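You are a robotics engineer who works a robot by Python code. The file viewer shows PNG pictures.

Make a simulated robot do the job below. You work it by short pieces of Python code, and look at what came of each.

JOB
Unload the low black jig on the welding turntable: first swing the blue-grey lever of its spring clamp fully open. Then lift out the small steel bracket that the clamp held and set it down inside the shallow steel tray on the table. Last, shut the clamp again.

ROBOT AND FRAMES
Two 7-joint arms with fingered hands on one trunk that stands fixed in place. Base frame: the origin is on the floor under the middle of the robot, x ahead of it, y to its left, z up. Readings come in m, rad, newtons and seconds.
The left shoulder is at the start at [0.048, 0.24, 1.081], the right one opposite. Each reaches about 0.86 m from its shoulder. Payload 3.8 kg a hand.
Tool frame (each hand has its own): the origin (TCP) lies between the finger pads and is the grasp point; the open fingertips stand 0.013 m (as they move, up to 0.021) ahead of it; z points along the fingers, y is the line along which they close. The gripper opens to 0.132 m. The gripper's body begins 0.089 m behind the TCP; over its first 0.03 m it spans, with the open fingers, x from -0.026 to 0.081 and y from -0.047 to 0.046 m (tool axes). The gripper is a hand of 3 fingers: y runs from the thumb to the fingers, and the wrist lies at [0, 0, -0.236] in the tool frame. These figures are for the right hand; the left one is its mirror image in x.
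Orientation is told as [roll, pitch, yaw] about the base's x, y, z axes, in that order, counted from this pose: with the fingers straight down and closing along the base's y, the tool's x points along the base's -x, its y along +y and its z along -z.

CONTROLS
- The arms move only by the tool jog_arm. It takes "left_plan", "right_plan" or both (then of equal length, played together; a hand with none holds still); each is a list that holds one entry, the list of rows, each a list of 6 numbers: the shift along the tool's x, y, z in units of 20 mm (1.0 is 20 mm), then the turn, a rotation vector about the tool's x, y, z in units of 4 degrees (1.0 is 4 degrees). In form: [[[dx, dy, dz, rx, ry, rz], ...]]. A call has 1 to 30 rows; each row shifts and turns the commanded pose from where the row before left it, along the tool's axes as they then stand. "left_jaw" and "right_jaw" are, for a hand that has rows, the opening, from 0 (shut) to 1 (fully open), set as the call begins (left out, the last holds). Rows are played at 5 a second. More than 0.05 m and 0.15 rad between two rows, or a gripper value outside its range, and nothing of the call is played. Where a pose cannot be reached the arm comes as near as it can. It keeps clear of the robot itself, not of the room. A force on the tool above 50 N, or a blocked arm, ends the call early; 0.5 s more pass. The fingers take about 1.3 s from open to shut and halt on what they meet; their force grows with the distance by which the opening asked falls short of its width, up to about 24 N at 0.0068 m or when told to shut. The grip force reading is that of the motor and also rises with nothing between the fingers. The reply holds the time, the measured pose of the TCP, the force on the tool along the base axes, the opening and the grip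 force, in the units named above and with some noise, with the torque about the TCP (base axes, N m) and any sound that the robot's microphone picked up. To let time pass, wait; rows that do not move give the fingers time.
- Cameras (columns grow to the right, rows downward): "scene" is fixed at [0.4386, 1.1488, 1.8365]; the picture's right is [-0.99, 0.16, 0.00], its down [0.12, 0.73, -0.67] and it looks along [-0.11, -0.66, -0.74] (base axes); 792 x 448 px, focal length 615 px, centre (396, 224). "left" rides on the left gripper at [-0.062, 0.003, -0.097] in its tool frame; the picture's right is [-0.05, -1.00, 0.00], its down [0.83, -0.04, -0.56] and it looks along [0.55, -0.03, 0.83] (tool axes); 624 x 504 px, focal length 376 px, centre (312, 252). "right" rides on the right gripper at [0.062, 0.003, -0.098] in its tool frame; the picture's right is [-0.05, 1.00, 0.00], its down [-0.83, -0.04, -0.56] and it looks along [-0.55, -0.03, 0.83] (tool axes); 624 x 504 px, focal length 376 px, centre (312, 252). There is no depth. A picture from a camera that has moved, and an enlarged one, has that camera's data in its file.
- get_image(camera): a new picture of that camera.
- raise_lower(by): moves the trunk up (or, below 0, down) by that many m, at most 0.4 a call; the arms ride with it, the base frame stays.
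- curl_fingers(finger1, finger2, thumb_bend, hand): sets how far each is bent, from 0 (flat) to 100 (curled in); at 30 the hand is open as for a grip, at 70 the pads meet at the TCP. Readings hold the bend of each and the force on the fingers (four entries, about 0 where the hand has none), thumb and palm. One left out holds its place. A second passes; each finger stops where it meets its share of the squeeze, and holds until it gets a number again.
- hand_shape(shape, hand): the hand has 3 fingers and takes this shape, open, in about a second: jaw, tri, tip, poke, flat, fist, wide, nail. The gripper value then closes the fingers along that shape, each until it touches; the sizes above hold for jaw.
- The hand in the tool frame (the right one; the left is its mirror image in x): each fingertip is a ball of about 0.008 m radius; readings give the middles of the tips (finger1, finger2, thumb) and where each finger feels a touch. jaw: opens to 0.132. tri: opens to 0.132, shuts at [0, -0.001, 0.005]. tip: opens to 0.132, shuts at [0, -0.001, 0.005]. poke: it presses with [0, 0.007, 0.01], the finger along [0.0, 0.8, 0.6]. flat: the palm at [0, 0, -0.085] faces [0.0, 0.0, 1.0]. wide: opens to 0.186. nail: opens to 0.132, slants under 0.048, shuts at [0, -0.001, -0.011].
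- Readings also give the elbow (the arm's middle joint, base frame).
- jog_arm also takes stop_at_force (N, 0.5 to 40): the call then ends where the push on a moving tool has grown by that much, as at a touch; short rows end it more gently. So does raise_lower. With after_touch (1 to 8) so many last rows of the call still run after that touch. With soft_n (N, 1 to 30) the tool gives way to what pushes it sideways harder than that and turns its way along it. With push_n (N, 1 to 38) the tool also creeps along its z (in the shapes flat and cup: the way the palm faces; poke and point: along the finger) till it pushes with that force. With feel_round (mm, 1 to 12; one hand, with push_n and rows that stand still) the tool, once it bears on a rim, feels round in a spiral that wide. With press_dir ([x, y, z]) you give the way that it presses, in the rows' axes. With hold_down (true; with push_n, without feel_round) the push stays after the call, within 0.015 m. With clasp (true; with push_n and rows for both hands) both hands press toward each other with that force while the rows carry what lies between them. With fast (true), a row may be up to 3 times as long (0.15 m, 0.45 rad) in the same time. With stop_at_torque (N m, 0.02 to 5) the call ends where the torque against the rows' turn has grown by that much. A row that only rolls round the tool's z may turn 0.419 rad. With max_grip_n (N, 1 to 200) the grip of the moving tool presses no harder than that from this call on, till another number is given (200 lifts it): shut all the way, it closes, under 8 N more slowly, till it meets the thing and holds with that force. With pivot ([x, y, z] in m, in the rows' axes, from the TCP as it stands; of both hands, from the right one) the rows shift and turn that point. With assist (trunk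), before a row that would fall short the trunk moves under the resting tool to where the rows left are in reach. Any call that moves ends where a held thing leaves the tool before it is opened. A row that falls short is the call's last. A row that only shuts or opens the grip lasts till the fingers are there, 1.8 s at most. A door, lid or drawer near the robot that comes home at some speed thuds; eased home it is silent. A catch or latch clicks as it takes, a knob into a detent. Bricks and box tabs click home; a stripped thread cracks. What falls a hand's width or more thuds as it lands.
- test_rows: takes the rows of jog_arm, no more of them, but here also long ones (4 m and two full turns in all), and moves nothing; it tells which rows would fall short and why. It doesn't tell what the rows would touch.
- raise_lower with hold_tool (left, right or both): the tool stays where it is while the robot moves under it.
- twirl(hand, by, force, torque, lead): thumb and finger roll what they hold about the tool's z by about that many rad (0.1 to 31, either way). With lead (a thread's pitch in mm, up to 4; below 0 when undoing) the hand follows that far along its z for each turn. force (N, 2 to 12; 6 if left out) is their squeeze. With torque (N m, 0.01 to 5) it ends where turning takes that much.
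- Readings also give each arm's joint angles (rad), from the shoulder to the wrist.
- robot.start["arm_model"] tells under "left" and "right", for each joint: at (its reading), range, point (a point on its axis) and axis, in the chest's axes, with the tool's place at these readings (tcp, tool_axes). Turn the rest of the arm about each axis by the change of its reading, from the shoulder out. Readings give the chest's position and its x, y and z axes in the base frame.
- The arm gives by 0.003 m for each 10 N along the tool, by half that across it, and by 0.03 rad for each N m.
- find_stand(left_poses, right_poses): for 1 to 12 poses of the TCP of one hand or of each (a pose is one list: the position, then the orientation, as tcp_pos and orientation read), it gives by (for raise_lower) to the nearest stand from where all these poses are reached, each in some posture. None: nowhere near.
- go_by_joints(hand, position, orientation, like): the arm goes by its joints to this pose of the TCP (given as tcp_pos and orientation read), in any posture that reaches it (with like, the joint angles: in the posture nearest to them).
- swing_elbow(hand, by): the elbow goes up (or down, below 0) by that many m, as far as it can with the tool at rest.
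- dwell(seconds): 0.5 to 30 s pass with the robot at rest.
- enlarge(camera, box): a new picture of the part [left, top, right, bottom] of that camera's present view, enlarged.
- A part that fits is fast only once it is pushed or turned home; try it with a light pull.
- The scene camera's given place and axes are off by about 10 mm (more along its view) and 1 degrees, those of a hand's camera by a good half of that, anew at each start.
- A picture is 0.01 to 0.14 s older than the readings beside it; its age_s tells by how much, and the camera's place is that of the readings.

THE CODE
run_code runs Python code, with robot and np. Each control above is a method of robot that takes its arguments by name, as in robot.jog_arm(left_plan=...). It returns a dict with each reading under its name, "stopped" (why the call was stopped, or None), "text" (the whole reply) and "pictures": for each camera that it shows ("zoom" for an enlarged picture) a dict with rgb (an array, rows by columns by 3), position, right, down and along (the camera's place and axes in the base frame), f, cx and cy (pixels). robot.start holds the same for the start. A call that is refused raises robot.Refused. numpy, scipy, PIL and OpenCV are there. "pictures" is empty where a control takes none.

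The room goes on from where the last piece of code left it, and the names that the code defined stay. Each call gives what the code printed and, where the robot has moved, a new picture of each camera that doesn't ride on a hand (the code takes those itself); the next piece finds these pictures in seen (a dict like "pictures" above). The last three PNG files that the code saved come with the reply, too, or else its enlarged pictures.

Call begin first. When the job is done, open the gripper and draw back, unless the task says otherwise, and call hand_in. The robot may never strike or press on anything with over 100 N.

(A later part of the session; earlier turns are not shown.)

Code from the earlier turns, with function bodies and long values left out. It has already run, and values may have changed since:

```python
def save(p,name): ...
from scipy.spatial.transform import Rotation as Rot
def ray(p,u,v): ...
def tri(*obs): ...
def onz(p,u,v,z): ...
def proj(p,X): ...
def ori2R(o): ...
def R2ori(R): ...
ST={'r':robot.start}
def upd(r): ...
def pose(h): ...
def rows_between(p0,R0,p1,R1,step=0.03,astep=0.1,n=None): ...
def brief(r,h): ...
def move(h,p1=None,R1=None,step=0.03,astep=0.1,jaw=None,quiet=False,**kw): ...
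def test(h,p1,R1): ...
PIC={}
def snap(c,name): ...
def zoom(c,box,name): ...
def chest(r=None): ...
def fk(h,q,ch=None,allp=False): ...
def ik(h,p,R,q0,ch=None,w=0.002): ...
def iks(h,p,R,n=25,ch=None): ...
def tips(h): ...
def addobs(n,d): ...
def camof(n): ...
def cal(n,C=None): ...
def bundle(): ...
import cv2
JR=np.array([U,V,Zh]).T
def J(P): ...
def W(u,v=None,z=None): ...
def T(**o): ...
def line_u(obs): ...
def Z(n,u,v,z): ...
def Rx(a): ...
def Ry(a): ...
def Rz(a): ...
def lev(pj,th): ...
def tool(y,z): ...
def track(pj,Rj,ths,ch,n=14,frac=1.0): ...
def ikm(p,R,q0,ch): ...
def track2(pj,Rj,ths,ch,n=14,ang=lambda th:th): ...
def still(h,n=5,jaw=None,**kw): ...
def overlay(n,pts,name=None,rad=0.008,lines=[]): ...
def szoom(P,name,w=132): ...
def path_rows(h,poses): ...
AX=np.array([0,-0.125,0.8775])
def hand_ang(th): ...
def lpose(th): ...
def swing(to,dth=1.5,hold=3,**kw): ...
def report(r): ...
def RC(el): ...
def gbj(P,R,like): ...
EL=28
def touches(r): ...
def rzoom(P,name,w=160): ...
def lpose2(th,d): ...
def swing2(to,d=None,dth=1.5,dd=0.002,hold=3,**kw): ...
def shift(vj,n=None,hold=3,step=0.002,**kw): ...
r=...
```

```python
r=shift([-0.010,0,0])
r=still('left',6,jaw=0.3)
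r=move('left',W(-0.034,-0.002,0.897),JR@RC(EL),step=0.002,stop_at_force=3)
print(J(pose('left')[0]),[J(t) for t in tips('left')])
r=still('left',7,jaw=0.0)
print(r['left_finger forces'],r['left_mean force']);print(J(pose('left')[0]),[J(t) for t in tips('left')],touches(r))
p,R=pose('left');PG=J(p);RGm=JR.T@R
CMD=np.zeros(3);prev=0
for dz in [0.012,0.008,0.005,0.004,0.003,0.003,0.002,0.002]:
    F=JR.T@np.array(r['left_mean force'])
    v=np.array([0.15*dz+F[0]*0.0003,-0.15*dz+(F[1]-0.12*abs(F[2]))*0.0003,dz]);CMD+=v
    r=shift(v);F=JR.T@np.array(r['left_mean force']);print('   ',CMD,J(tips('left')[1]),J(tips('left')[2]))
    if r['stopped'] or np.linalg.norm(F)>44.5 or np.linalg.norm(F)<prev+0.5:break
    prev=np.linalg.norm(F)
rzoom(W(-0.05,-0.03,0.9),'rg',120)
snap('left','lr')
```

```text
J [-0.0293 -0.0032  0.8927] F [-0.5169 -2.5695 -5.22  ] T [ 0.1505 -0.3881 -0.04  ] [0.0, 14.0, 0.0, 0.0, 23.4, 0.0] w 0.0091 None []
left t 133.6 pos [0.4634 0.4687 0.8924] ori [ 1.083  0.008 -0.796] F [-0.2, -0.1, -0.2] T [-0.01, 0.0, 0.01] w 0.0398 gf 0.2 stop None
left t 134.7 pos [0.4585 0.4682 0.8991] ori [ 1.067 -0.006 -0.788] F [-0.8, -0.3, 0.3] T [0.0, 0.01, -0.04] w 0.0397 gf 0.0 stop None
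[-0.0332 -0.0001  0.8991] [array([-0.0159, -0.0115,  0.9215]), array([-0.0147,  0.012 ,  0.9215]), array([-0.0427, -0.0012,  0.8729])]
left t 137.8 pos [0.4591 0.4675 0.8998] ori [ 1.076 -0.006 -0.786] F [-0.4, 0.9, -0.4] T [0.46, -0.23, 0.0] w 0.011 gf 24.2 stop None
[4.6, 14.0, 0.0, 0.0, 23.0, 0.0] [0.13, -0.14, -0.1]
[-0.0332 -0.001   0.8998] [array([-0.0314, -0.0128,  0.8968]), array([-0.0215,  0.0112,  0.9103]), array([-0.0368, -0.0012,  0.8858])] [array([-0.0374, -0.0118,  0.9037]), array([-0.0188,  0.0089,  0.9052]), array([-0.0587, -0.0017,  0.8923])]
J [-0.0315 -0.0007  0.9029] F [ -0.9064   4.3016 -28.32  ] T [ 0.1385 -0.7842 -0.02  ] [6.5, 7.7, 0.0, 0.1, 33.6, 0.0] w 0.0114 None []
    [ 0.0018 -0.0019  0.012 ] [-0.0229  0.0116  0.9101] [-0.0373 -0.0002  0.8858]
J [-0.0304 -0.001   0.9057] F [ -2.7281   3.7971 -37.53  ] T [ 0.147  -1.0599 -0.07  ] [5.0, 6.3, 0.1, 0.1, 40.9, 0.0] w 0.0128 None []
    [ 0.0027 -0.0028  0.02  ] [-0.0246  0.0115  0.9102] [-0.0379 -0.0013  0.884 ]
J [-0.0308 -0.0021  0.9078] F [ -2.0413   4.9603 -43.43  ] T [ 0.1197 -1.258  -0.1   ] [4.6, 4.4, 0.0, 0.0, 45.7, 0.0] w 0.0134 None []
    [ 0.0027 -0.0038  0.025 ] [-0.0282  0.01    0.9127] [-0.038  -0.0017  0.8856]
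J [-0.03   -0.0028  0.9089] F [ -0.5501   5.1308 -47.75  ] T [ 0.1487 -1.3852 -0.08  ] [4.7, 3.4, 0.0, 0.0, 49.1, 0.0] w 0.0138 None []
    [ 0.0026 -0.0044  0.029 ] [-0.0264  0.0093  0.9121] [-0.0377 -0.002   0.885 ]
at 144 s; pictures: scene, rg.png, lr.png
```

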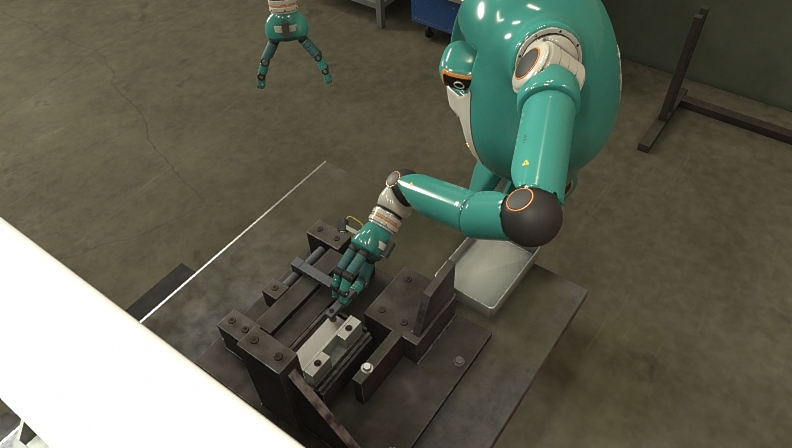

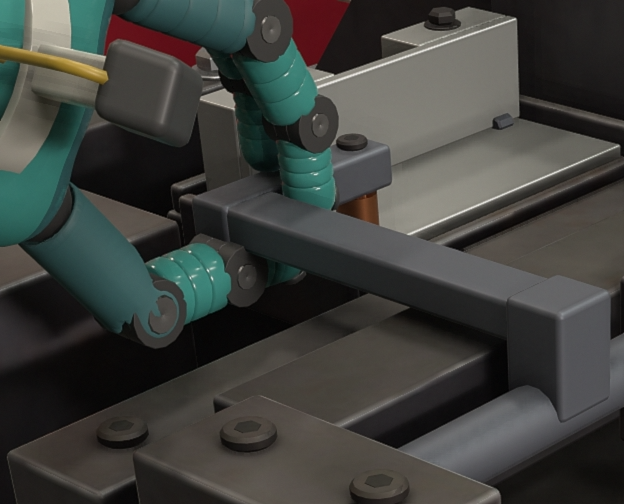

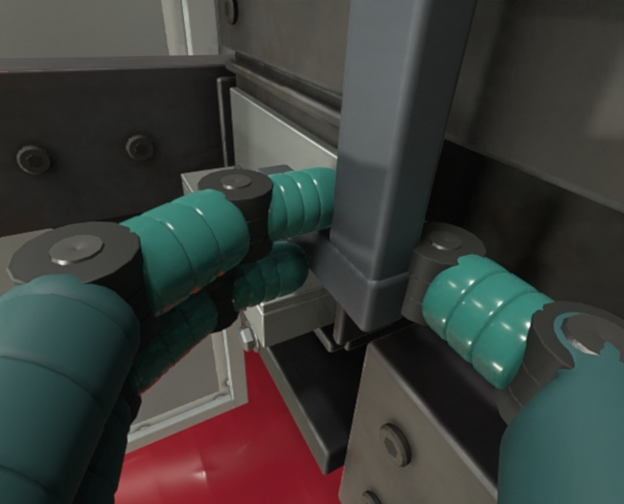

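```python
r=shift(-CMD*0.85,step=0.003)
r=still('left',6,jaw=0.32)
print(J(pose('left')[0]),[J(t) for t in tips('left')])
r=move('left',W(-0.04,-0.003,0.900),JR@RC(EL),step=0.003,stop_at_force=4)
r=move('left',W(-0.078,-0.003,0.902),JR@RC(EL),step=0.004,stop_at_force=4)
if not r['stopped']: r=move('left',W(-0.075,-0.003,0.99),JR@RC(EL),step=0.015)
snap('left','ls')
szoom(W(-0.05,-0.125,0.88),'sp',110)
rzoom(W(-0.05,-0.11,0.885),'rg',105)
```

```text
J [-0.0317 -0.0019  0.9047] F [ -3.4199   3.5672 -10.65  ] T [ 0.2171 -0.9464  0.02  ] [4.8, 18.3, 0.0, 0.0, 31.2, 0.1] w 0.0129 None []
left t 150.0 pos [0.4594 0.4684 0.9035] ori [ 1.065 -0.01  -0.786] F [0.4, 0.4, -0.1] T [-0.02, 0.02, -0.01] w 0.0414 gf 0.1 stop None
[-0.0324 -0.0006  0.9035] [array([-0.0144, -0.013 ,  0.9265]), array([-0.0135,  0.0122,  0.9264]), array([-0.043 , -0.0008,  0.8757])]
left t 151.1 pos [0.4577 0.4608 0.9022] ori [ 1.076  0.    -0.789] F [-0.2, -1.1, -0.5] T [-0.02, 0.03, -0.02] w 0.0414 gf 0.1 stop None
left t 153.5 pos [0.429  0.4331 0.9018] ori [ 1.085 -0.004 -0.79 ] F [-0.6, 0.6, 0.1] T [0.05, -0.01, 0.01] w 0.0414 gf 0.0 stop None
left t 155.2 pos [0.4298 0.4371 0.9876] ori [ 1.081  0.004 -0.796] F [-0.1, 0.7, -0.2] T [-0.02, 0.04, 0.02] w 0.0414 gf 0.1 stop None
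at 155 s; pictures: scene, ls.png, sp.png, rg.png
```

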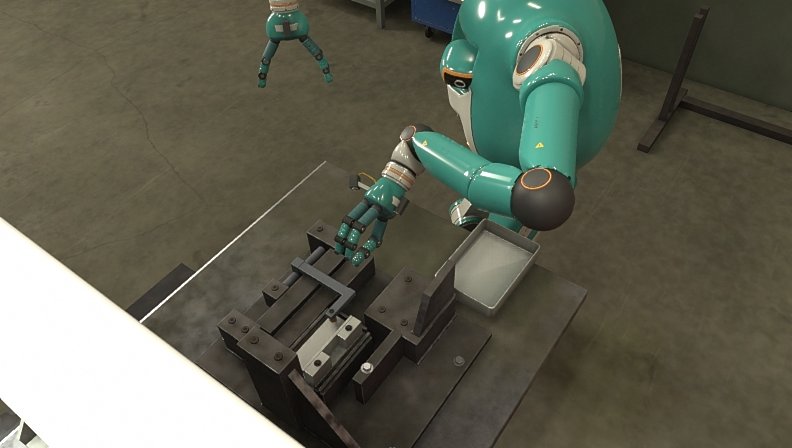

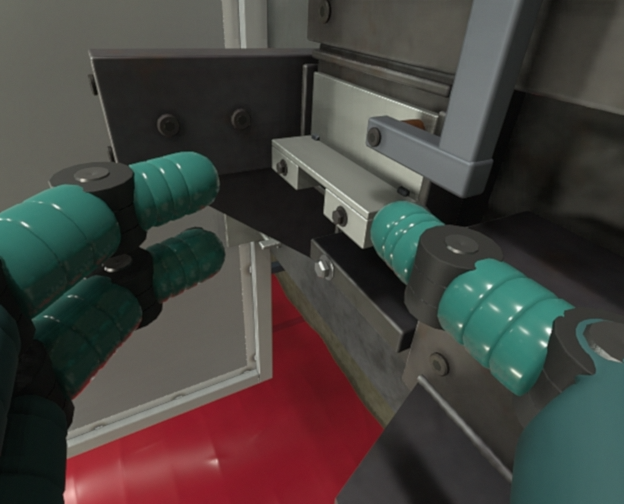

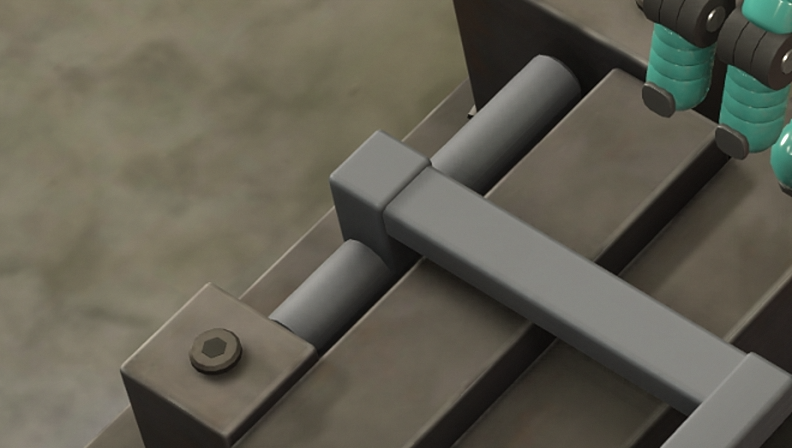

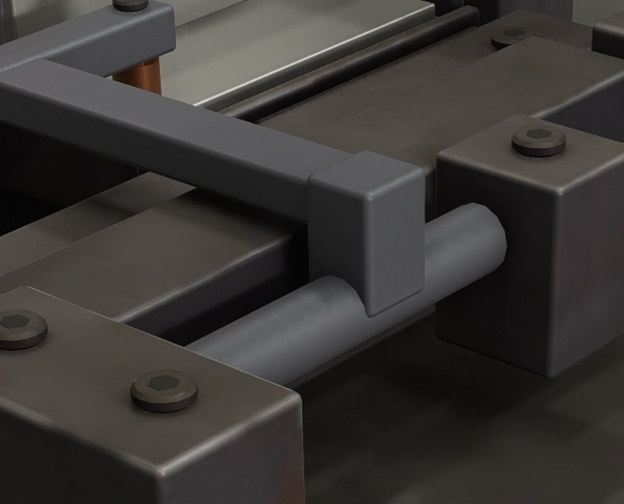

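```python
def gray(n): return cv2.GaussianBlur(cv2.cvtColor(np.ascontiguousarray(PIC[n]['rgb'][::-1,::-1]).astype(np.uint8),cv2.COLOR_RGB2GRAY).astype(np.float32),(0,0),1.0)
def reg(a,b,box,s=14):
    x0,y0,x1,y1=box;t=a[y0:y1,x0:x1];X0,Y0=max(0,x0-s),max(0,y0-s);w=b[Y0:y1+s,X0:x1+s]
    m=cv2.matchTemplate(w,t,cv2.TM_CCOEFF_NORMED);j,i=np.unravel_index(m.argmax(),m.shape)
    def pk(a_,b_,c_):return 0.5*(a_-c_)/(a_-2*b_+c_)
    return np.round([X0+i+pk(m[j,i-1],m[j,i],m[j,i+1])-x0,Y0+j+pk(m[j-1,i],m[j,i],m[j+1,i])-y0],2),round(float(m.max()),3)
a=gray('re')
for n in ['rf','rh']:
    b=gray(n);print(n)
    for k,box in dict(levertip=(352,135,402,196),leverbend=(203,196,245,240),hub=(515,275,608,340),tack=(485,105,530,145),brscrew=(420,16,475,45),screwB=(100,415,160,455),screwA=(222,415,290,460),).items():print('  ',k,reg(a,b,box))
print(PIC['re']['f'],np.linalg.norm(PIC['re']['position']-W(0,0,0.9)))
```

```text
rf
   levertip (array([-0.89, -3.75]), 0.997)
   leverbend (array([-2.31, -3.29]), 0.992)
   hub (array([-1.74, -2.7 ]), 0.999)
   tack (array([ 0.22, -4.01]), 0.998)
   brscrew (array([-0.56, -4.26]), 0.994)
   screwB (array([-3.46, -1.35]), 0.979)
   screwA (array([-4.04, -1.32]), 0.988)
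rh
   levertip (array([3.23, 3.37]), 0.995)
   leverbend (array([2.62, 3.57]), 0.993)
   hub (array([2.67, 3.46]), 0.998)
   tack (array([3.51, 3.25]), 0.992)
   brscrew (array([3.35, 3.2 ]), 0.997)
   screwB (array([2.24, 4.18]), 0.995)
   screwA (array([1.96, 3.95]), 0.997)
1951.0 0.6665173591137743
at 155 s; pictures: none, as the robot has not moved
```

```python
RD=tool([0,-1,0],[0,0,-1])   # thumb on +v side, camera on -u side
RU=tool([1,0,0],[0,0,-1])    # closing along u, camera on -v side
for P,R in [(W(-0.05,-0.06,1.02),JR@Ry(-20)@RU),(W(-0.05,-0.16,0.99),JR@RU),(W(-0.05,-0.125,0.91),JR@RU),(W(-0.05,-0.15,0.98),JR@Rx(20)@RU)]:
    test('left',P,R)
```

```text
every row is in reach
left fingertips at the last pose, as now bent (base frame): [[0.517, 0.426, 1.026], [0.501, 0.443, 1.026], [0.469, 0.395, 1.007]]
every row is in reach
left fingertips at the last pose, as now bent (base frame): [[0.588, 0.355, 0.987], [0.571, 0.372, 0.986], [0.537, 0.322, 0.987]]
every row is in reach
left fingertips at the last pose, as now bent (base frame): [[0.564, 0.38, 0.906], [0.547, 0.397, 0.906], [0.513, 0.347, 0.907]]
every row is in reach
left fingertips at the last pose, as now bent (base frame): [[0.579, 0.364, 0.973], [0.563, 0.38, 0.981], [0.53, 0.33, 0.977]]
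at 155 s; pictures: scene
```

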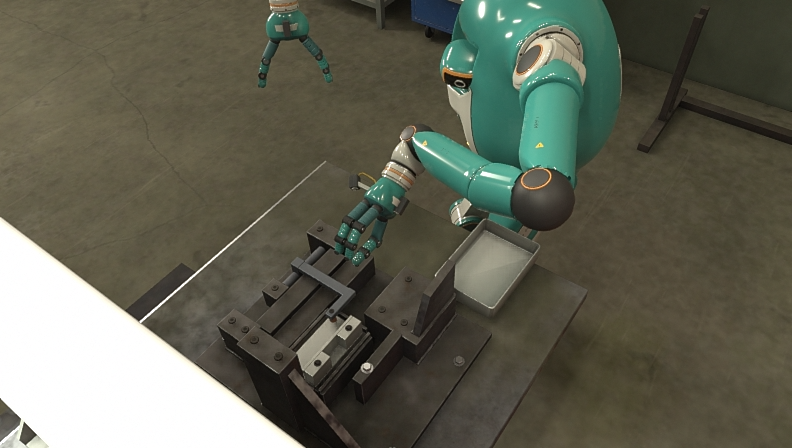

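```python
move('left',W(-0.05,-0.06,1.02),JR@Ry(-20)@RU,jaw=1.0)
move('left',W(-0.05,-0.15,0.97),JR@RU)
still('left',2)
snap('left','lt')
move('left',W(-0.05,-0.19,0.93),JR@Rx(20)@RU)
still('left',2)
snap('left','lu')
print(ST['r']['left_joint angles'])
```

```text
left t 157.3 pos [0.4881 0.4123 1.0218] ori [ 0.352 -0.003 -0.793] F [-1.1, -0.9, 0.4] T [0.01, 0.02, 0.0] w 0.1315 gf 0.0 stop None
left t 159.1 pos [0.553  0.3511 0.9682] ori [-0.001 -0.002 -0.787] F [0.1, 0.0, -0.5] T [-0.02, 0.01, 0.0] w 0.1315 gf 0.1 stop None
left t 159.9 pos [0.5541 0.3522 0.968 ] ori [-0.001 -0.002 -0.787] F [-0.5, -0.5, -0.8] T [-0.03, -0.03, -0.02] w 0.1315 gf 0.0 stop None
left t 161.2 pos [0.5788 0.3237 0.9311] ori [-0.004  0.349 -0.795] F [-0.1, 0.8, 0.3] T [-0.02, 0.02, 0.01] w 0.1315 gf 0.1 stop None
left t 161.7 pos [0.5792 0.3233 0.931 ] ori [-0.002  0.348 -0.791] F [-1.6, -0.3, 0.7] T [0.02, 0.03, 0.02] w 0.1315 gf 0.1 stop None
[1.518, 0.682, -1.098, 0.702, 1.26, -1.874, 1.066]
at 162 s; pictures: scene, lt.png, lu.png
```

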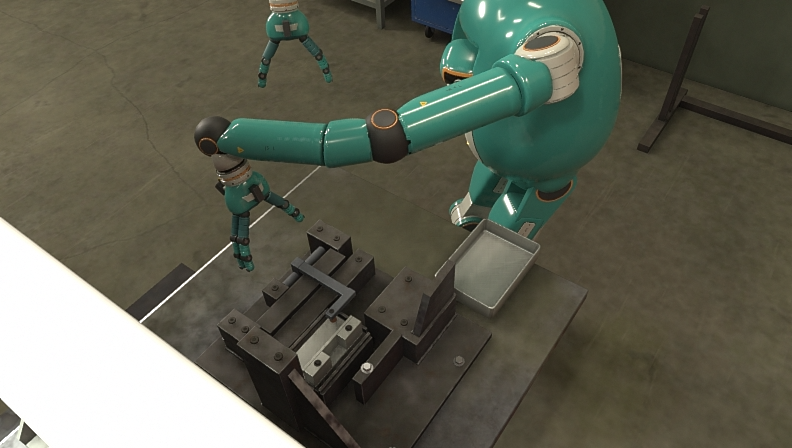

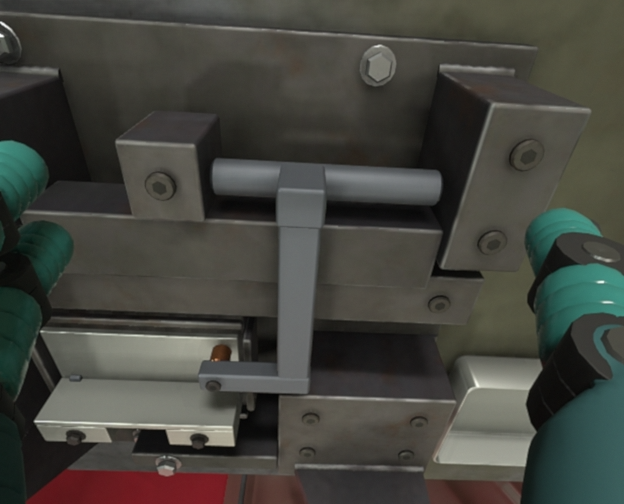

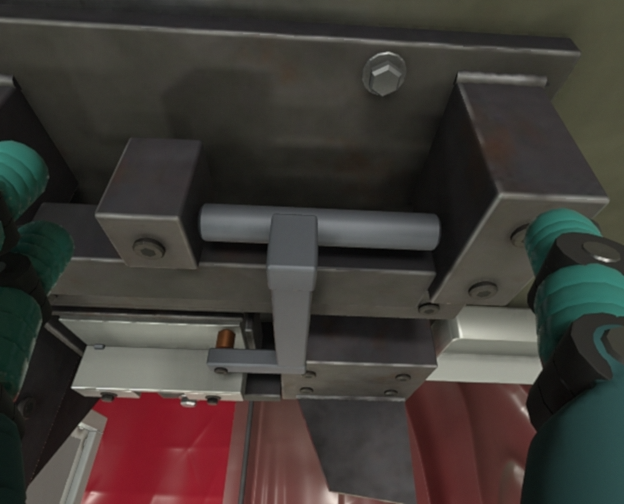

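```python
for n,uv in [('lt',(213,177)),('lt',(441,187)),('lu',(201,221)),('lu',(440,232))]: print(Z(n,*uv,0.8795))
print('C',T(lt=(200,147),lu=(183,217),Z1=(145,215)),'A',T(lt=(492,103),lu=(497,195),sz=(326,69)))
move('left',W(-0.05,-0.14,0.96),JR@RU,jaw=0.27)
move('left',W(-0.049,-0.10,0.93),JR@RU,step=0.015)
still('left',3)
r=move('left',W(-0.049,-0.10,0.903),JR@RU,step=0.003,stop_at_force=3)
print(J(pose('left')[0]),[J(t) for t in tips('left')])
snap('left','lv')
```

```text
[-0.0032 -0.1256  0.8795]
[-0.1209 -0.127   0.8795]
[-0.0025 -0.1305  0.8795]
[-0.1194 -0.1301  0.8795]
C (array([-0.0012, -0.1467,  0.8921]), [0.0014, 0.0013, 0.0005]) A (array([-0.1259, -0.1718,  0.8937]), [0.001, 0.0009, 0.0002])
left t 163.1 pos [0.5432 0.3554 0.9595] ori [ 0.     0.004 -0.79 ] F [0.8, -0.5, -1.2] T [0.0, 0.04, 0.04] w 0.0645 gf 0.1 stop None
left t 164.4 pos [0.5201 0.3861 0.9306] ori [ 0.002  0.002 -0.791] F [0.8, 0.0, -0.3] T [-0.01, -0.04, 0.01] w 0.0355 gf 0.0 stop None
left t 165.0 pos [0.5203 0.3862 0.9307] ori [ 0.002  0.002 -0.79 ] F [-1.0, 0.1, -0.5] T [0.03, -0.01, -0.02] w 0.0355 gf 0.1 stop None
left t 167.6 pos [0.5161 0.3857 0.9031] ori [ 0.002  0.002 -0.79 ] F [-0.3, 0.6, 0.5] T [-0.01, -0.01, -0.01] w 0.0355 gf 0.1 stop None
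[-0.0503 -0.0993  0.9031] [array([-0.0253, -0.1106,  0.8982]), array([-0.0248, -0.088 ,  0.8981]), array([-0.0769, -0.0986,  0.8995])]
at 168 s; pictures: scene, lv.png
```

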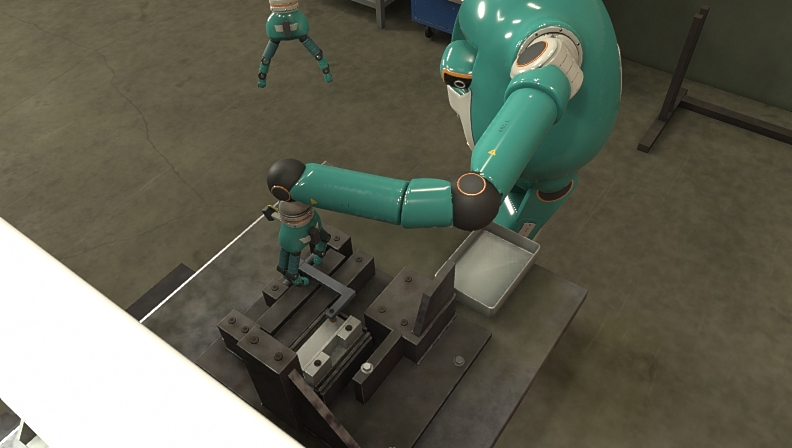

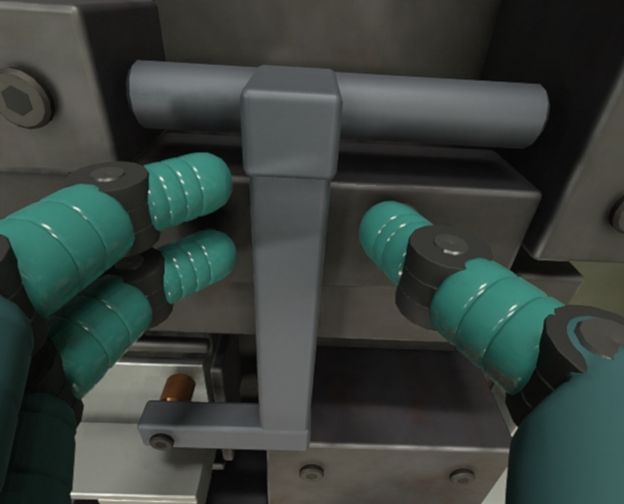

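```python
shift([0.0015,0,-0.002],hold=1)
r=still('left',7,jaw=0.0);print(r['left_finger forces'],touches(r),J(pose('left')[0]))
snap('left','lw0')
for i in range(5):
    r=shift([0,0,0.002])
    F=JR.T@np.array(r['left_mean force'])
    if F[2]<-11 or r['stopped']:break
snap('left','lw')
szoom(W(-0.05,-0.06,0.9),'sq',130)
```

```text
J [-0.0486 -0.099   0.9026] F [-0.0748  0.7774  1.4   ] T [ 0.0071 -0.007   0.    ] [0.7, 1.1, 0.0, 0.0, 0.8, 0.0] w 0.0362 None []
left t 170.7 pos [0.517  0.3887 0.9021] ori [ 0.006  0.004 -0.788] F [1.6, 2.4, 3.0] T [0.11, -0.05, 0.02] w 0.0187 gf 24.1 stop None
[10.8, 12.7, 0.0, 0.0, 19.8, 0.0] [array([-0.0375, -0.1097,  0.8973]), array([-0.0364, -0.086 ,  0.895 ]), array([-0.0574, -0.0978,  0.8987])] [-0.0475 -0.0978  0.9021]
J [-0.0476 -0.0978  0.9022] F [ 2.7603  0.8701 -1.07  ] T [ 0.0005 -0.099  -0.03  ] [10.7, 11.6, 0.0, 0.1, 18.9, 0.1] w 0.0185 None []
J [-0.0476 -0.0978  0.9023] F [ 2.5056  0.8829 -2.6   ] T [-0.0492 -0.0498  0.    ] [10.6, 10.9, 0.0, 0.1, 18.7, 0.1] w 0.0185 None []
J [-0.048  -0.0984  0.9025] F [ 2.4595  0.2392 -5.91  ] T [ 0.0144 -0.0424 -0.01  ] [10.3, 10.9, 0.0, 0.0, 18.9, 0.0] w 0.017 None []
J [-0.0486 -0.0989  0.9033] F [ -0.0203  -0.1769 -14.49  ] T [ 0.0496 -0.021   0.02  ] [8.9, 9.1, 0.0, 0.0, 18.5, 0.1] w 0.016 None []
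at 174 s; pictures: scene, lw0.png, lw.png, sq.png
```

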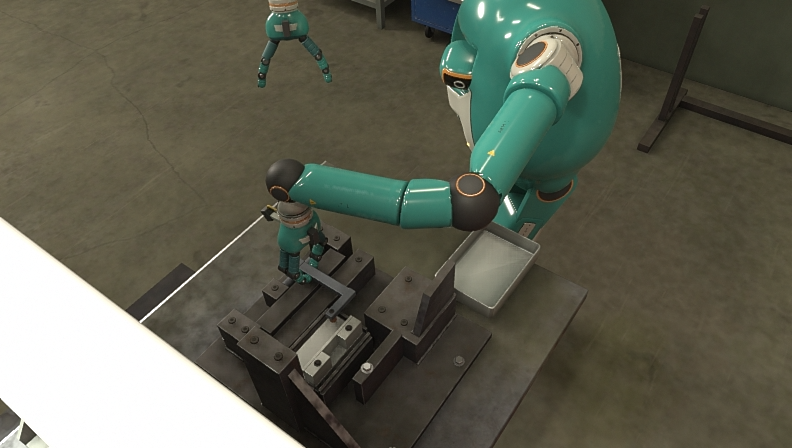

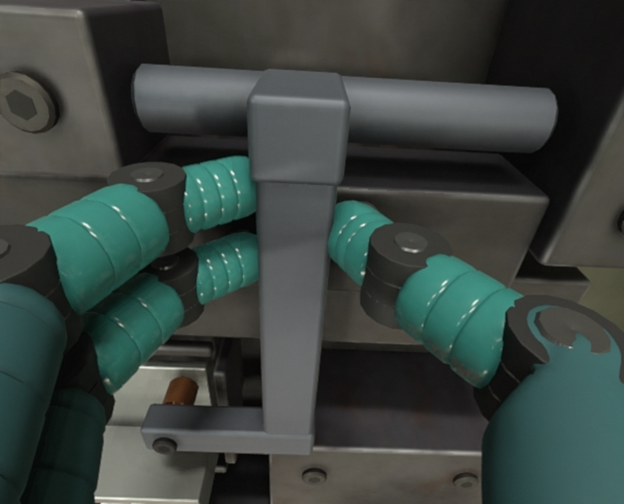

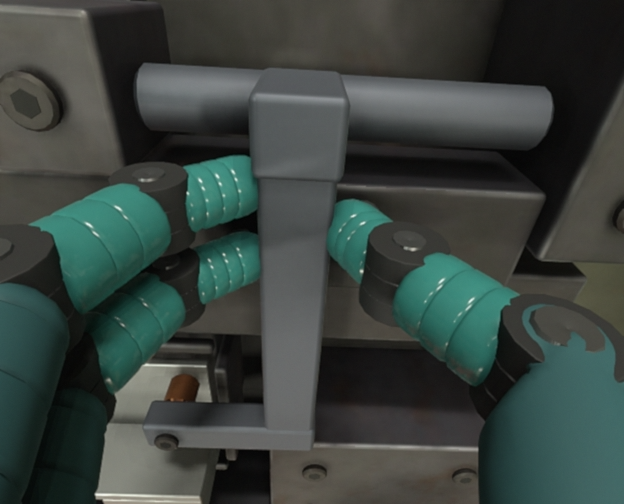

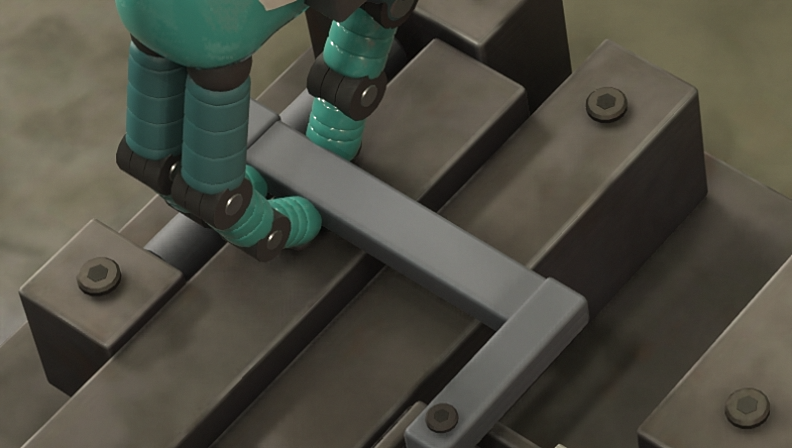

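```python
shift([0,0,-0.005])
for ax,sg in [(0,1),(0,-1),(1,-1),(1,1)]:
    v=np.zeros(3);v[ax]=sg*0.003;tot=np.zeros(3);print('dir',ax,sg)
    for i in range(4):
        r=shift(v,hold=2);tot+=v
        F=JR.T@np.array(r.get('left_mean force',r['left_ft_force']))
        if -sg*F[ax]>11 or r['stopped']:break
    shift(-tot,hold=1)
snap('left','lw')
```

```text
J [-0.0472 -0.0985  0.9034] F [ 1.8075  0.5186 -4.85  ] T [ 0.0001 -0.0141  0.    ] [9.9, 10.1, 0.1, 0.0, 20.5, 0.0] w 0.0159 None []
dir 0 1
J [-0.0469 -0.0984  0.9033] F [-4.3873  0.5993 -1.41  ] T [-0.0141 -0.0001  0.    ] [9.4, 9.7, 0.0, 0.0, 23.3, 0.0] w 0.0159 None []
J [-0.0461 -0.0983  0.903 ] F [-7.5522  1.3818 -1.85  ] T [0.0282 0.0143 0.03  ] [8.7, 8.7, 0.0, 0.0, 25.1, 0.1] w 0.0159 None []
J [-0.0459 -0.0982  0.9018] F [-11.951    2.8366  -1.86  ] T [0.0634 0.0498 0.02  ] [7.9, 7.5, 0.1, 0.1, 26.0, 0.0] w 0.0162 None []
J [-0.049  -0.0997  0.9013] F [ 2.8965  0.5101 -3.9   ] T [-0.0136 -0.0991  0.02  ] [11.1, 11.3, 0.0, 0.1, 19.7, 0.0] w 0.0166 None []
dir 0 -1
J [-0.0486 -0.0981  0.9018] F [ 7.0747 -0.6701 -3.01  ] T [ 0.0075 -0.0777 -0.02  ] [12.8, 12.0, 0.0, 0.0, 17.7, 0.0] w 0.0168 None []
J [-0.0495 -0.0978  0.9013] F [10.6613 -0.9695 -3.36  ] T [-0.0275 -0.1557  0.    ] [14.2, 13.1, 0.1, 0.0, 16.3, 0.1] w 0.0174 None []
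J [-0.0508 -0.0981  0.903 ] F [15.0327 -1.2436 -3.59  ] T [-0.0555 -0.1983 -0.01  ] [14.8, 14.4, 0.1, 0.0, 14.6, 0.0] w 0.0179 None []
J [-0.0481 -0.099   0.9023] F [ 2.1909  0.2236 -3.3   ] T [ 0.0004 -0.0707  0.03  ] [11.6, 11.1, 0.0, 0.0, 20.5, 0.1] w 0.0176 None []
dir 1 -1
J [-0.0478 -0.0993  0.9022] F [ 1.1959  5.2319 -1.71  ] T [ 0.0284 -0.014   0.02  ] [11.4, 10.7, 0.1, 0.0, 21.1, 0.0] w 0.0176 None []
J [-0.0486 -0.0991  0.9022] F [ 0.7678 10.0168 -0.9   ] T [ 0.0637 -0.0209  0.    ] [11.8, 10.9, 0.0, 0.0, 21.3, 0.0] w 0.0176 None []
J [-0.0485 -0.0995  0.9021] F [-0.1784 15.1738  0.07  ] T [0.0495 0.0073 0.03  ] [12.2, 11.0, 0.0, 0.1, 21.6, 0.0] w 0.0176 None []
J [-0.0486 -0.0985  0.9023] F [ 1.4105  0.7145 -3.    ] T [0.0141 0.0001 0.03  ] [11.2, 10.6, 0.0, 0.1, 21.1, 0.0] w 0.0176 None []
dir 1 1
J [-0.0486 -0.0978  0.9011] F [ 3.1183 -5.3931 -3.68  ] T [ 0.0215 -0.0494  0.04  ] [11.7, 11.1, 0.0, 0.1, 19.8, 0.1] w 0.0176 None []
J [-0.0487 -0.0976  0.9012] F [ 4.1081 -9.4114 -4.59  ] T [-0.0211 -0.0213 -0.02  ] [12.0, 11.5, 0.0, 0.0, 19.1, 0.1] w 0.0176 None []
J [-0.0486 -0.0978  0.903 ] F [  4.8739 -15.2199  -4.91  ] T [-0.0422 -0.0426 -0.04  ] [11.8, 11.5, 0.1, 0.1, 18.7, 0.0] w 0.0175 None []
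J [-0.049  -0.0984  0.9025] F [ 0.7826 -0.9152 -2.2   ] T [ 0.0424  0.0002 -0.01  ] [10.9, 10.8, 0.1, 0.1, 20.7, 0.0] w 0.0178 None []
at 192 s; pictures: scene, lw.png
```

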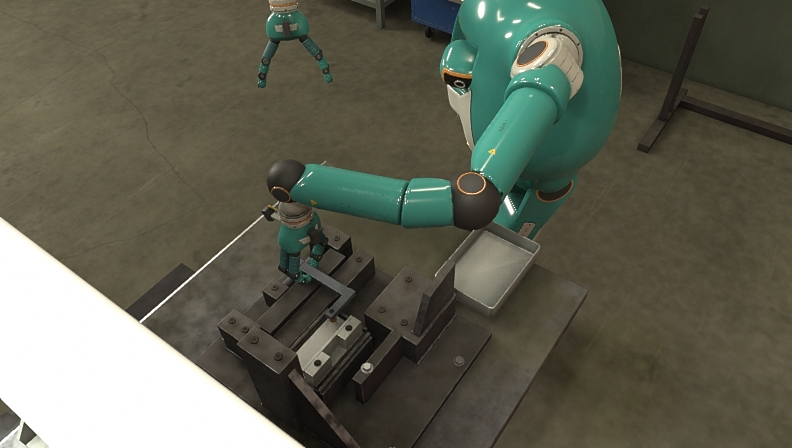

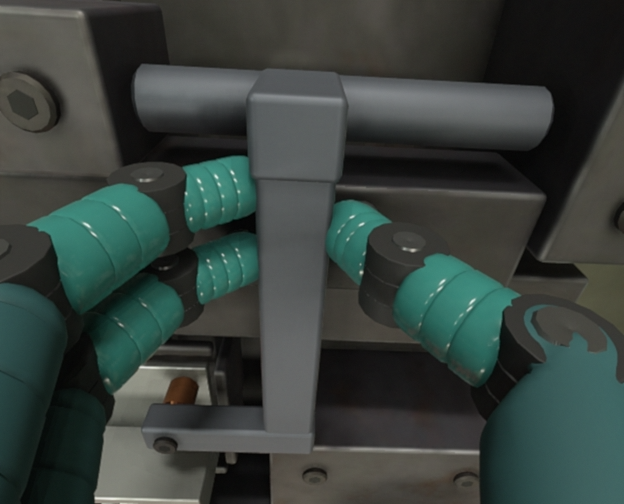

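```python
r=still('left',5,jaw=0.27)
move('left',W(-0.049,-0.098,0.96),JR@RU,step=0.01)
move('left',W(-0.05,-0.04,1.0),JR@Ry(-30)@RU,jaw=0.3)
move('left',W(-0.072,0.005,0.975),JR@RC(EL))
r=move('left',W(-0.075,0.005,0.901),JR@RC(EL),step=0.005,stop_at_force=3)
if not r['stopped']:
    r=move('left',W(-0.036,0.006,0.897),JR@RC(EL),step=0.003,stop_at_force=3)
    r=move('left',W(-0.036,0.006,0.897),JR@RC(EL),step=0.003,stop_at_force=3)
print(J(pose('left')[0]),[J(t) for t in tips('left')],r['left_joint angles'])
snap('left','lx')
szoom(W(-0.05,-0.02,0.9),'sq',130)
```

```text
left t 193.8 pos [0.5165 0.387  0.9032] ori [ 0.003 -0.004 -0.793] F [0.2, -0.3, 0.2] T [0.02, 0.03, 0.01] w 0.0369 gf 0.0 stop None
left t 195.4 pos [0.5174 0.3869 0.9614] ori [-0.003  0.    -0.792] F [-0.3, 0.5, 0.6] T [0.01, 0.0, 0.02] w 0.0369 gf 0.0 stop None
left t 197.1 pos [0.472  0.4285 0.9981] ori [ 0.524  0.001 -0.787] F [1.6, 0.0, -1.2] T [0.03, -0.02, 0.0] w 0.0412 gf 0.0 stop None
left t 198.8 pos [0.4306 0.443  0.9761] ori [ 1.08   0.001 -0.792] F [-0.2, 0.0, 0.3] T [-0.04, 0.03, -0.01] w 0.0412 gf 0.0 stop None
left t 202.5 pos [0.4236 0.4419 0.9   ] ori [ 1.084 -0.006 -0.793] F [0.4, 0.2, -0.2] T [0.02, -0.04, 0.02] w 0.0412 gf 0.0 stop None
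left t 205.6 pos [0.4527 0.4733 0.8989] ori [ 1.085  0.003 -0.788] F [0.0, 0.8, -0.1] T [0.01, 0.01, 0.0] w 0.0412 gf 0.0 stop None
left t 206.4 pos [0.4523 0.4689 0.896 ] ori [ 1.084  0.003 -0.791] F [-0.4, -0.9, 0.2] T [0.02, 0.01, 0.02] w 0.0412 gf 0.1 stop None
[-0.0371  0.0048  0.896 ] [array([-0.0193, -0.0067,  0.9182]), array([-0.0196,  0.0168,  0.9187]), array([-0.047 ,  0.0049,  0.8687])] [0.775, 1.438, -1.117, 2.215, 0.119, -1.595, 2.032]
at 206 s; pictures: scene, lx.png, sq.png
```

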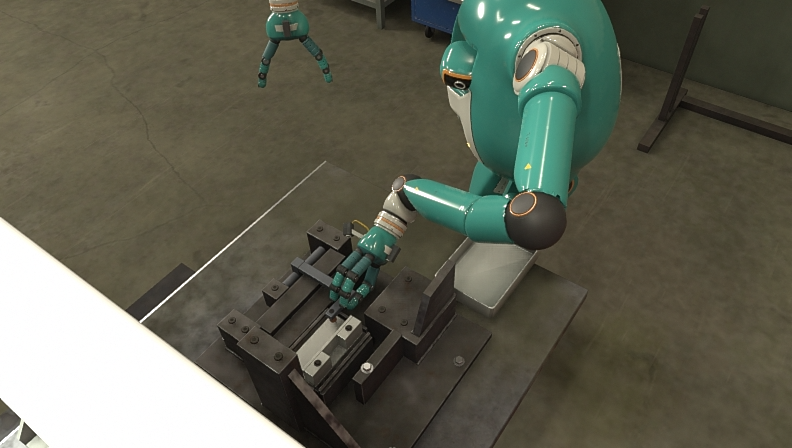

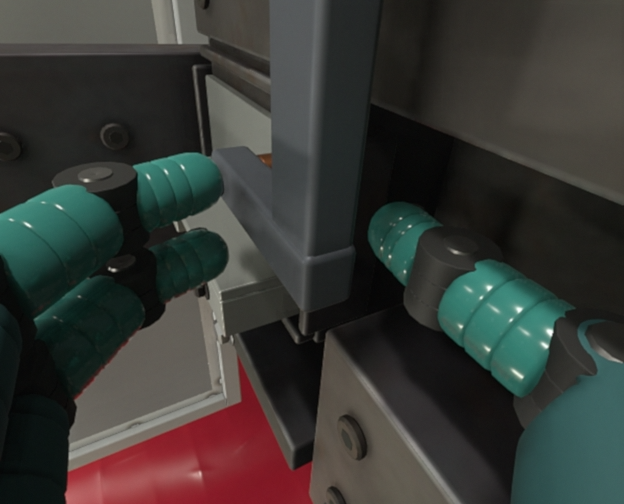

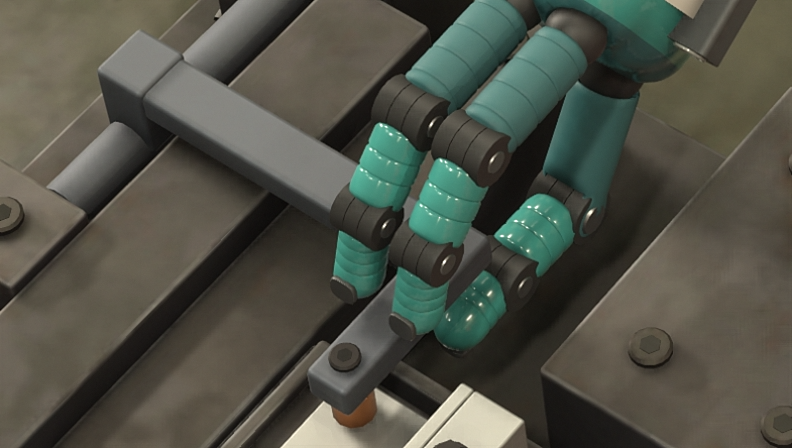

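```python
r=still('left',7,jaw=0.0)
print(r['left_finger forces'],r['left_mean force']);print(J(pose('left')[0]),[J(t) for t in tips('left')],touches(r))
def lever_torque(r):
    F=JR.T@np.array(r.get('left_mean force',r['left_ft_force']));Tq=JR.T@np.array(r['left_ft_torque'])
    return -(np.cross(J(r['left_tcp_pos'])-AX,F)[0]+Tq[0])
p,R=pose('left');PG=J(p);RGm=JR.T@R
CMD=np.zeros(3);prev=0
for i in range(9):
    F=JR.T@np.array(r['left_mean force']);need=48.3-np.linalg.norm(F)
    if need<0.7:break
    dz=min(0.012,max(0.001,need*0.0005))
    v=np.array([0.12*dz+F[0]*0.0003,-0.15*dz+(F[1]-0.12*abs(F[2]))*0.0003,dz]);CMD+=v
    r=shift(v);F=JR.T@np.array(r['left_mean force']);print('   ',CMD,'torque',round(lever_torque(r),2),J(tips('left')[2]),touches(r)[-1:])
    if r['stopped'] or np.linalg.norm(F)<prev-2:break
    prev=np.linalg.norm(F)
snap('left','lx')
szoom(W(-0.05,-0.02,0.9),'sq',130)
```

```text
left t 209.6 pos [0.4527 0.4696 0.8952] ori [ 1.09  -0.003 -0.787] F [-1.0, 1.9, 0.6] T [0.15, -0.36, 0.0] w 0.0125 gf 24.3 stop None
[14.0, 7.1, 0.0, 0.0, 21.4, 0.0] [-0.49, 0.63, 0.19]
[-0.0363  0.005   0.8952] [array([-0.023 , -0.0074,  0.9109]), array([-0.031 ,  0.0163,  0.9018]), array([-0.0374,  0.005 ,  0.8856])] [array([-0.0206, -0.0046,  0.9056]), array([-0.0306,  0.0107,  0.9039]), array([-0.0377,  0.0049,  0.8918])]
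J [-0.0343  0.0064  0.8986] F [ -2.8927   1.4698 -25.7   ] T [-0.1103 -0.538   0.07  ] [6.7, 5.8, 0.0, 0.0, 31.8, 0.1] w 0.0124 None []
    [ 0.0015 -0.0016  0.012 ] torque 3.52 [-0.0373  0.0065  0.8852] [array([-0.058 ,  0.0058,  0.8913])]
J [-0.0337  0.0058  0.9041] F [ -3.1485   1.6947 -42.54  ] T [-0.1081 -0.9622  0.02  ] [3.7, 5.5, 0.0, 0.0, 43.8, 0.0] w 0.0127 None []
    [ 0.0019 -0.0037  0.0232] torque 5.72 [-0.037   0.0055  0.8856] [array([-0.0592,  0.0057,  0.8922])]
J [-0.0346  0.0053  0.9041] F [ -1.7704   4.5516 -43.95  ] T [-0.0794 -1.0469  0.01  ] [3.4, 5.8, 0.1, 0.0, 45.3, 0.0] w 0.0126 None []
    [ 0.0013 -0.0052  0.026 ] torque 5.93 [-0.0392  0.0057  0.885 ] [array([-0.0601,  0.0055,  0.8919])]
J [-0.0335  0.0046  0.9059] F [ -1.9894   4.5151 -44.48  ] T [-0.0228 -1.0467 -0.02  ] [3.3, 5.4, 0.0, 0.1, 45.7, 0.0] w 0.0126 None []
    [ 0.0011 -0.0057  0.028 ] torque 5.91 [-0.0381  0.005   0.8868] [array([-0.059 ,  0.0048,  0.8938])]
J [-0.0347  0.0046  0.9077] F [ -0.7988   5.3628 -44.59  ] T [-0.0298 -1.0538 -0.02  ] [3.2, 5.0, 0.0, 0.1, 45.9, 0.1] w 0.0122 None []
    [ 0.0007 -0.0062  0.0298] torque 5.97 [-0.0394  0.005   0.8886] [array([-0.0601,  0.0046,  0.8947])]
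J [-0.0342  0.0043  0.9081] F [ -0.5098   5.527  -44.68  ] T [ 0.0198 -1.0747 -0.05  ] [3.0, 4.5, 0.0, 0.1, 46.2, 0.1] w 0.0122 None []
    [ 0.0006 -0.0065  0.0315] torque 5.93 [-0.0376  0.0044  0.8892] [array([-0.0592,  0.0038,  0.8947])]
J [-0.0345  0.0044  0.911 ] F [ -1.2756   4.5825 -45.2   ] T [-0.0083 -1.1173 -0.03  ] [2.9, 3.3, 0.1, 0.0, 46.8, 0.1] w 0.0125 None []
    [ 0.0007 -0.0067  0.0331] torque 6.01 [-0.0379  0.0046  0.8921] [array([-0.0586,  0.0048,  0.8993])]
J [-0.0335  0.0044  0.9117] F [  0.0064   5.5226 -44.85  ] T [ 0.0412 -1.1241 -0.07  ] [2.9, 3.1, 0.0, 0.0, 46.7, 0.1] w 0.0125 None []
    [ 0.0005 -0.0071  0.0346] torque 5.95 [-0.0368  0.0047  0.8928] [array([-0.0582,  0.0049,  0.8983])]
J [-0.0343  0.0023  0.9158] F [ -2.7809   5.7626 -41.73  ] T [ 0.0619 -1.0179 -0.11  ] [4.2, 1.9, 0.0, 0.0, 44.0, 0.0] w 0.0126 None []
    [ 0.0006 -0.0073  0.0361] torque 5.47 [-0.0376  0.0025  0.8969] [array([-0.059 ,  0.0025,  0.9032])]
at 220 s; pictures: scene, lx.png, sq.png
```

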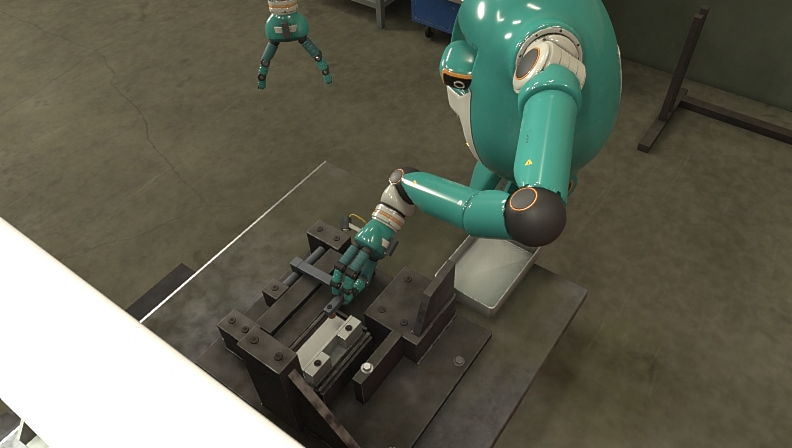

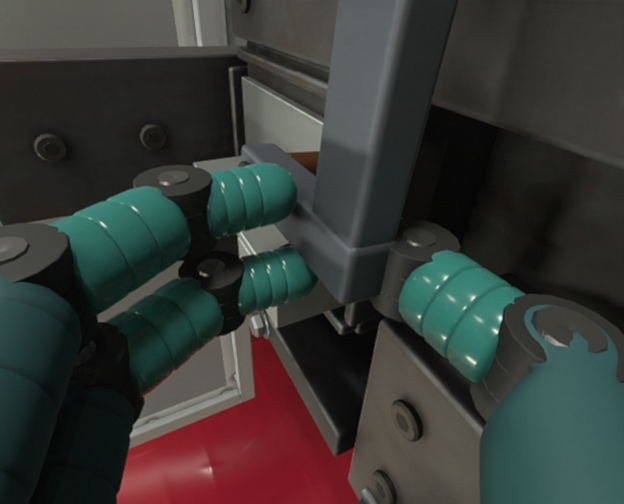

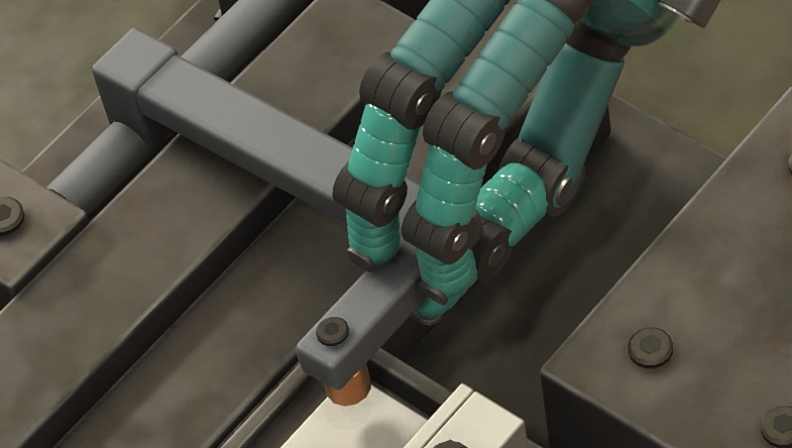

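```python
CS={'p':PG+CMD,'R':RGm.copy(),'ha':0.0}
TH0=np.array([-0.0374,0.005,0.8856])
def ang(pj): d=pj-AX;return np.degrees(np.arctan2(d[2],d[1]))
def state(r):
    t=J(tips('left')[2]);th=ang(t)-ang(TH0)
    F=JR.T@np.array(r.get('left_mean force',r['left_ft_force']));Fl=Rx(-th)@F
    Rm=JR.T@pose('left')[1];ha=np.degrees(Rot.from_matrix(Rm@RGm.T).as_rotvec())
    return th,Fl,Rx(-th)@(t-AX)+AX,ha
def arcstep(dl,dth=1.0,hold=3,gain=0.0003,trim=True,extra=np.zeros(3),**kw):
    r=ST['r'];th,Fl,t,ha=state(r)
    cor=Rx(th)@(np.array([np.clip(Fl[0]*gain,-0.002,0.002),np.clip((Fl[1]-1)*gain,-0.002,0.002),0])*trim+extra)
    do=np.clip(th-ha[0],-3,3)*0.7*trim
    n=int(max(1,np.ceil(abs(dl)/dth)));rows=[];p0,R0=CS['p'],CS['R'];pp,RR=p0,R0
    for i in range(1,n+1):
        s=i/n;p1=AX+Rx(dl*s)@(p0+cor*s-AX);R1=Rx((dl+do)*s)@R0
        rows+=rows_between(pp,RR,p1,R1,n=1);pp,RR=p1,R1
    r=upd(robot.jog_arm(left_plan=[rows+[[0.]*6]*hold],**kw));CS['p'],CS['R']=pp,RR
    th,Fl,t,ha=state(r)
    print('th %.1f tq %.2f'%(th,lever_torque(r)),'F',Fl.round(1),'thumb',t.round(4),'ha',ha.round(1),r['left_finger forces'],'w',r['left_grip_width'],r['stopped'] or '',[l for l in r['text'].split('\n') if 'reach' in l or 'sound' in l or 'hear' in l or 'micro' in l] or '')
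    r['th']=th;r['Fl']=Fl;r['t']=t
    return r
for dl in [1,1,2,2,3,3,3]:
    r=arcstep(dl)
    if r['stopped'] or np.linalg.norm(r['Fl'])>47.5 or abs(r['Fl'][1])>10 or r['t'][1]>0.008:break
snap('left','lx')
szoom(W(-0.05,-0.04,0.92),'sq',150)
```

```text
th 6.5 tq 5.50 F [ -0.9  -1.1 -41.8] thumb [-0.0364  0.0053  0.8856] ha [ 4.  -0.1 -0.1] [3.4, 2.2, 0.0, 0.0, 44.1, 0.0] w 0.0126  
th 7.9 tq 5.12 F [ -0.6  -0.7 -38.9] thumb [-0.0365  0.0051  0.8856] ha [ 6.4 -0.1 -0.2] [4.5, 2.5, 0.1, 0.0, 42.3, 0.1] w 0.0129  
th 10.6 tq 4.72 F [ -0.   -1.  -35.3] thumb [-0.0387  0.0053  0.8856] ha [ 9.6 -0.4 -0. ] [4.7, 2.8, 0.1, 0.0, 39.3, 0.0] w 0.0129  
th 13.6 tq 4.16 F [ -1.2   0.  -31.1] thumb [-0.0364  0.0042  0.8856] ha [12.1 -0.3 -0.1] [6.8, 2.6, 0.0, 0.0, 37.9, 0.0] w 0.0128  
th 19.2 tq 3.11 F [ -2.2  -0.1 -23.7] thumb [-0.0376  0.0036  0.8855] ha [16.2 -0.7 -0.3] [9.7, 2.2, 0.0, 0.0, 33.9, 0.0] w 0.0124  
th 25.3 tq 2.06 F [ -2.3  -3.9 -15.7] thumb [-0.039   0.005   0.8856] ha [20.5 -0.8 -0.4] [13.4, 1.3, 0.0, 0.0, 29.8, 0.1] w 0.0119  
th 29.3 tq 1.65 F [  0.3  -2.1 -11.8] thumb [-0.0378  0.0049  0.8856] ha [25.8 -1.  -0.2] [15.1, 1.5, 0.0, 0.0, 27.7, 0.0] w 0.0119
at 228 s; pictures: scene, lx.png, sq.png
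```

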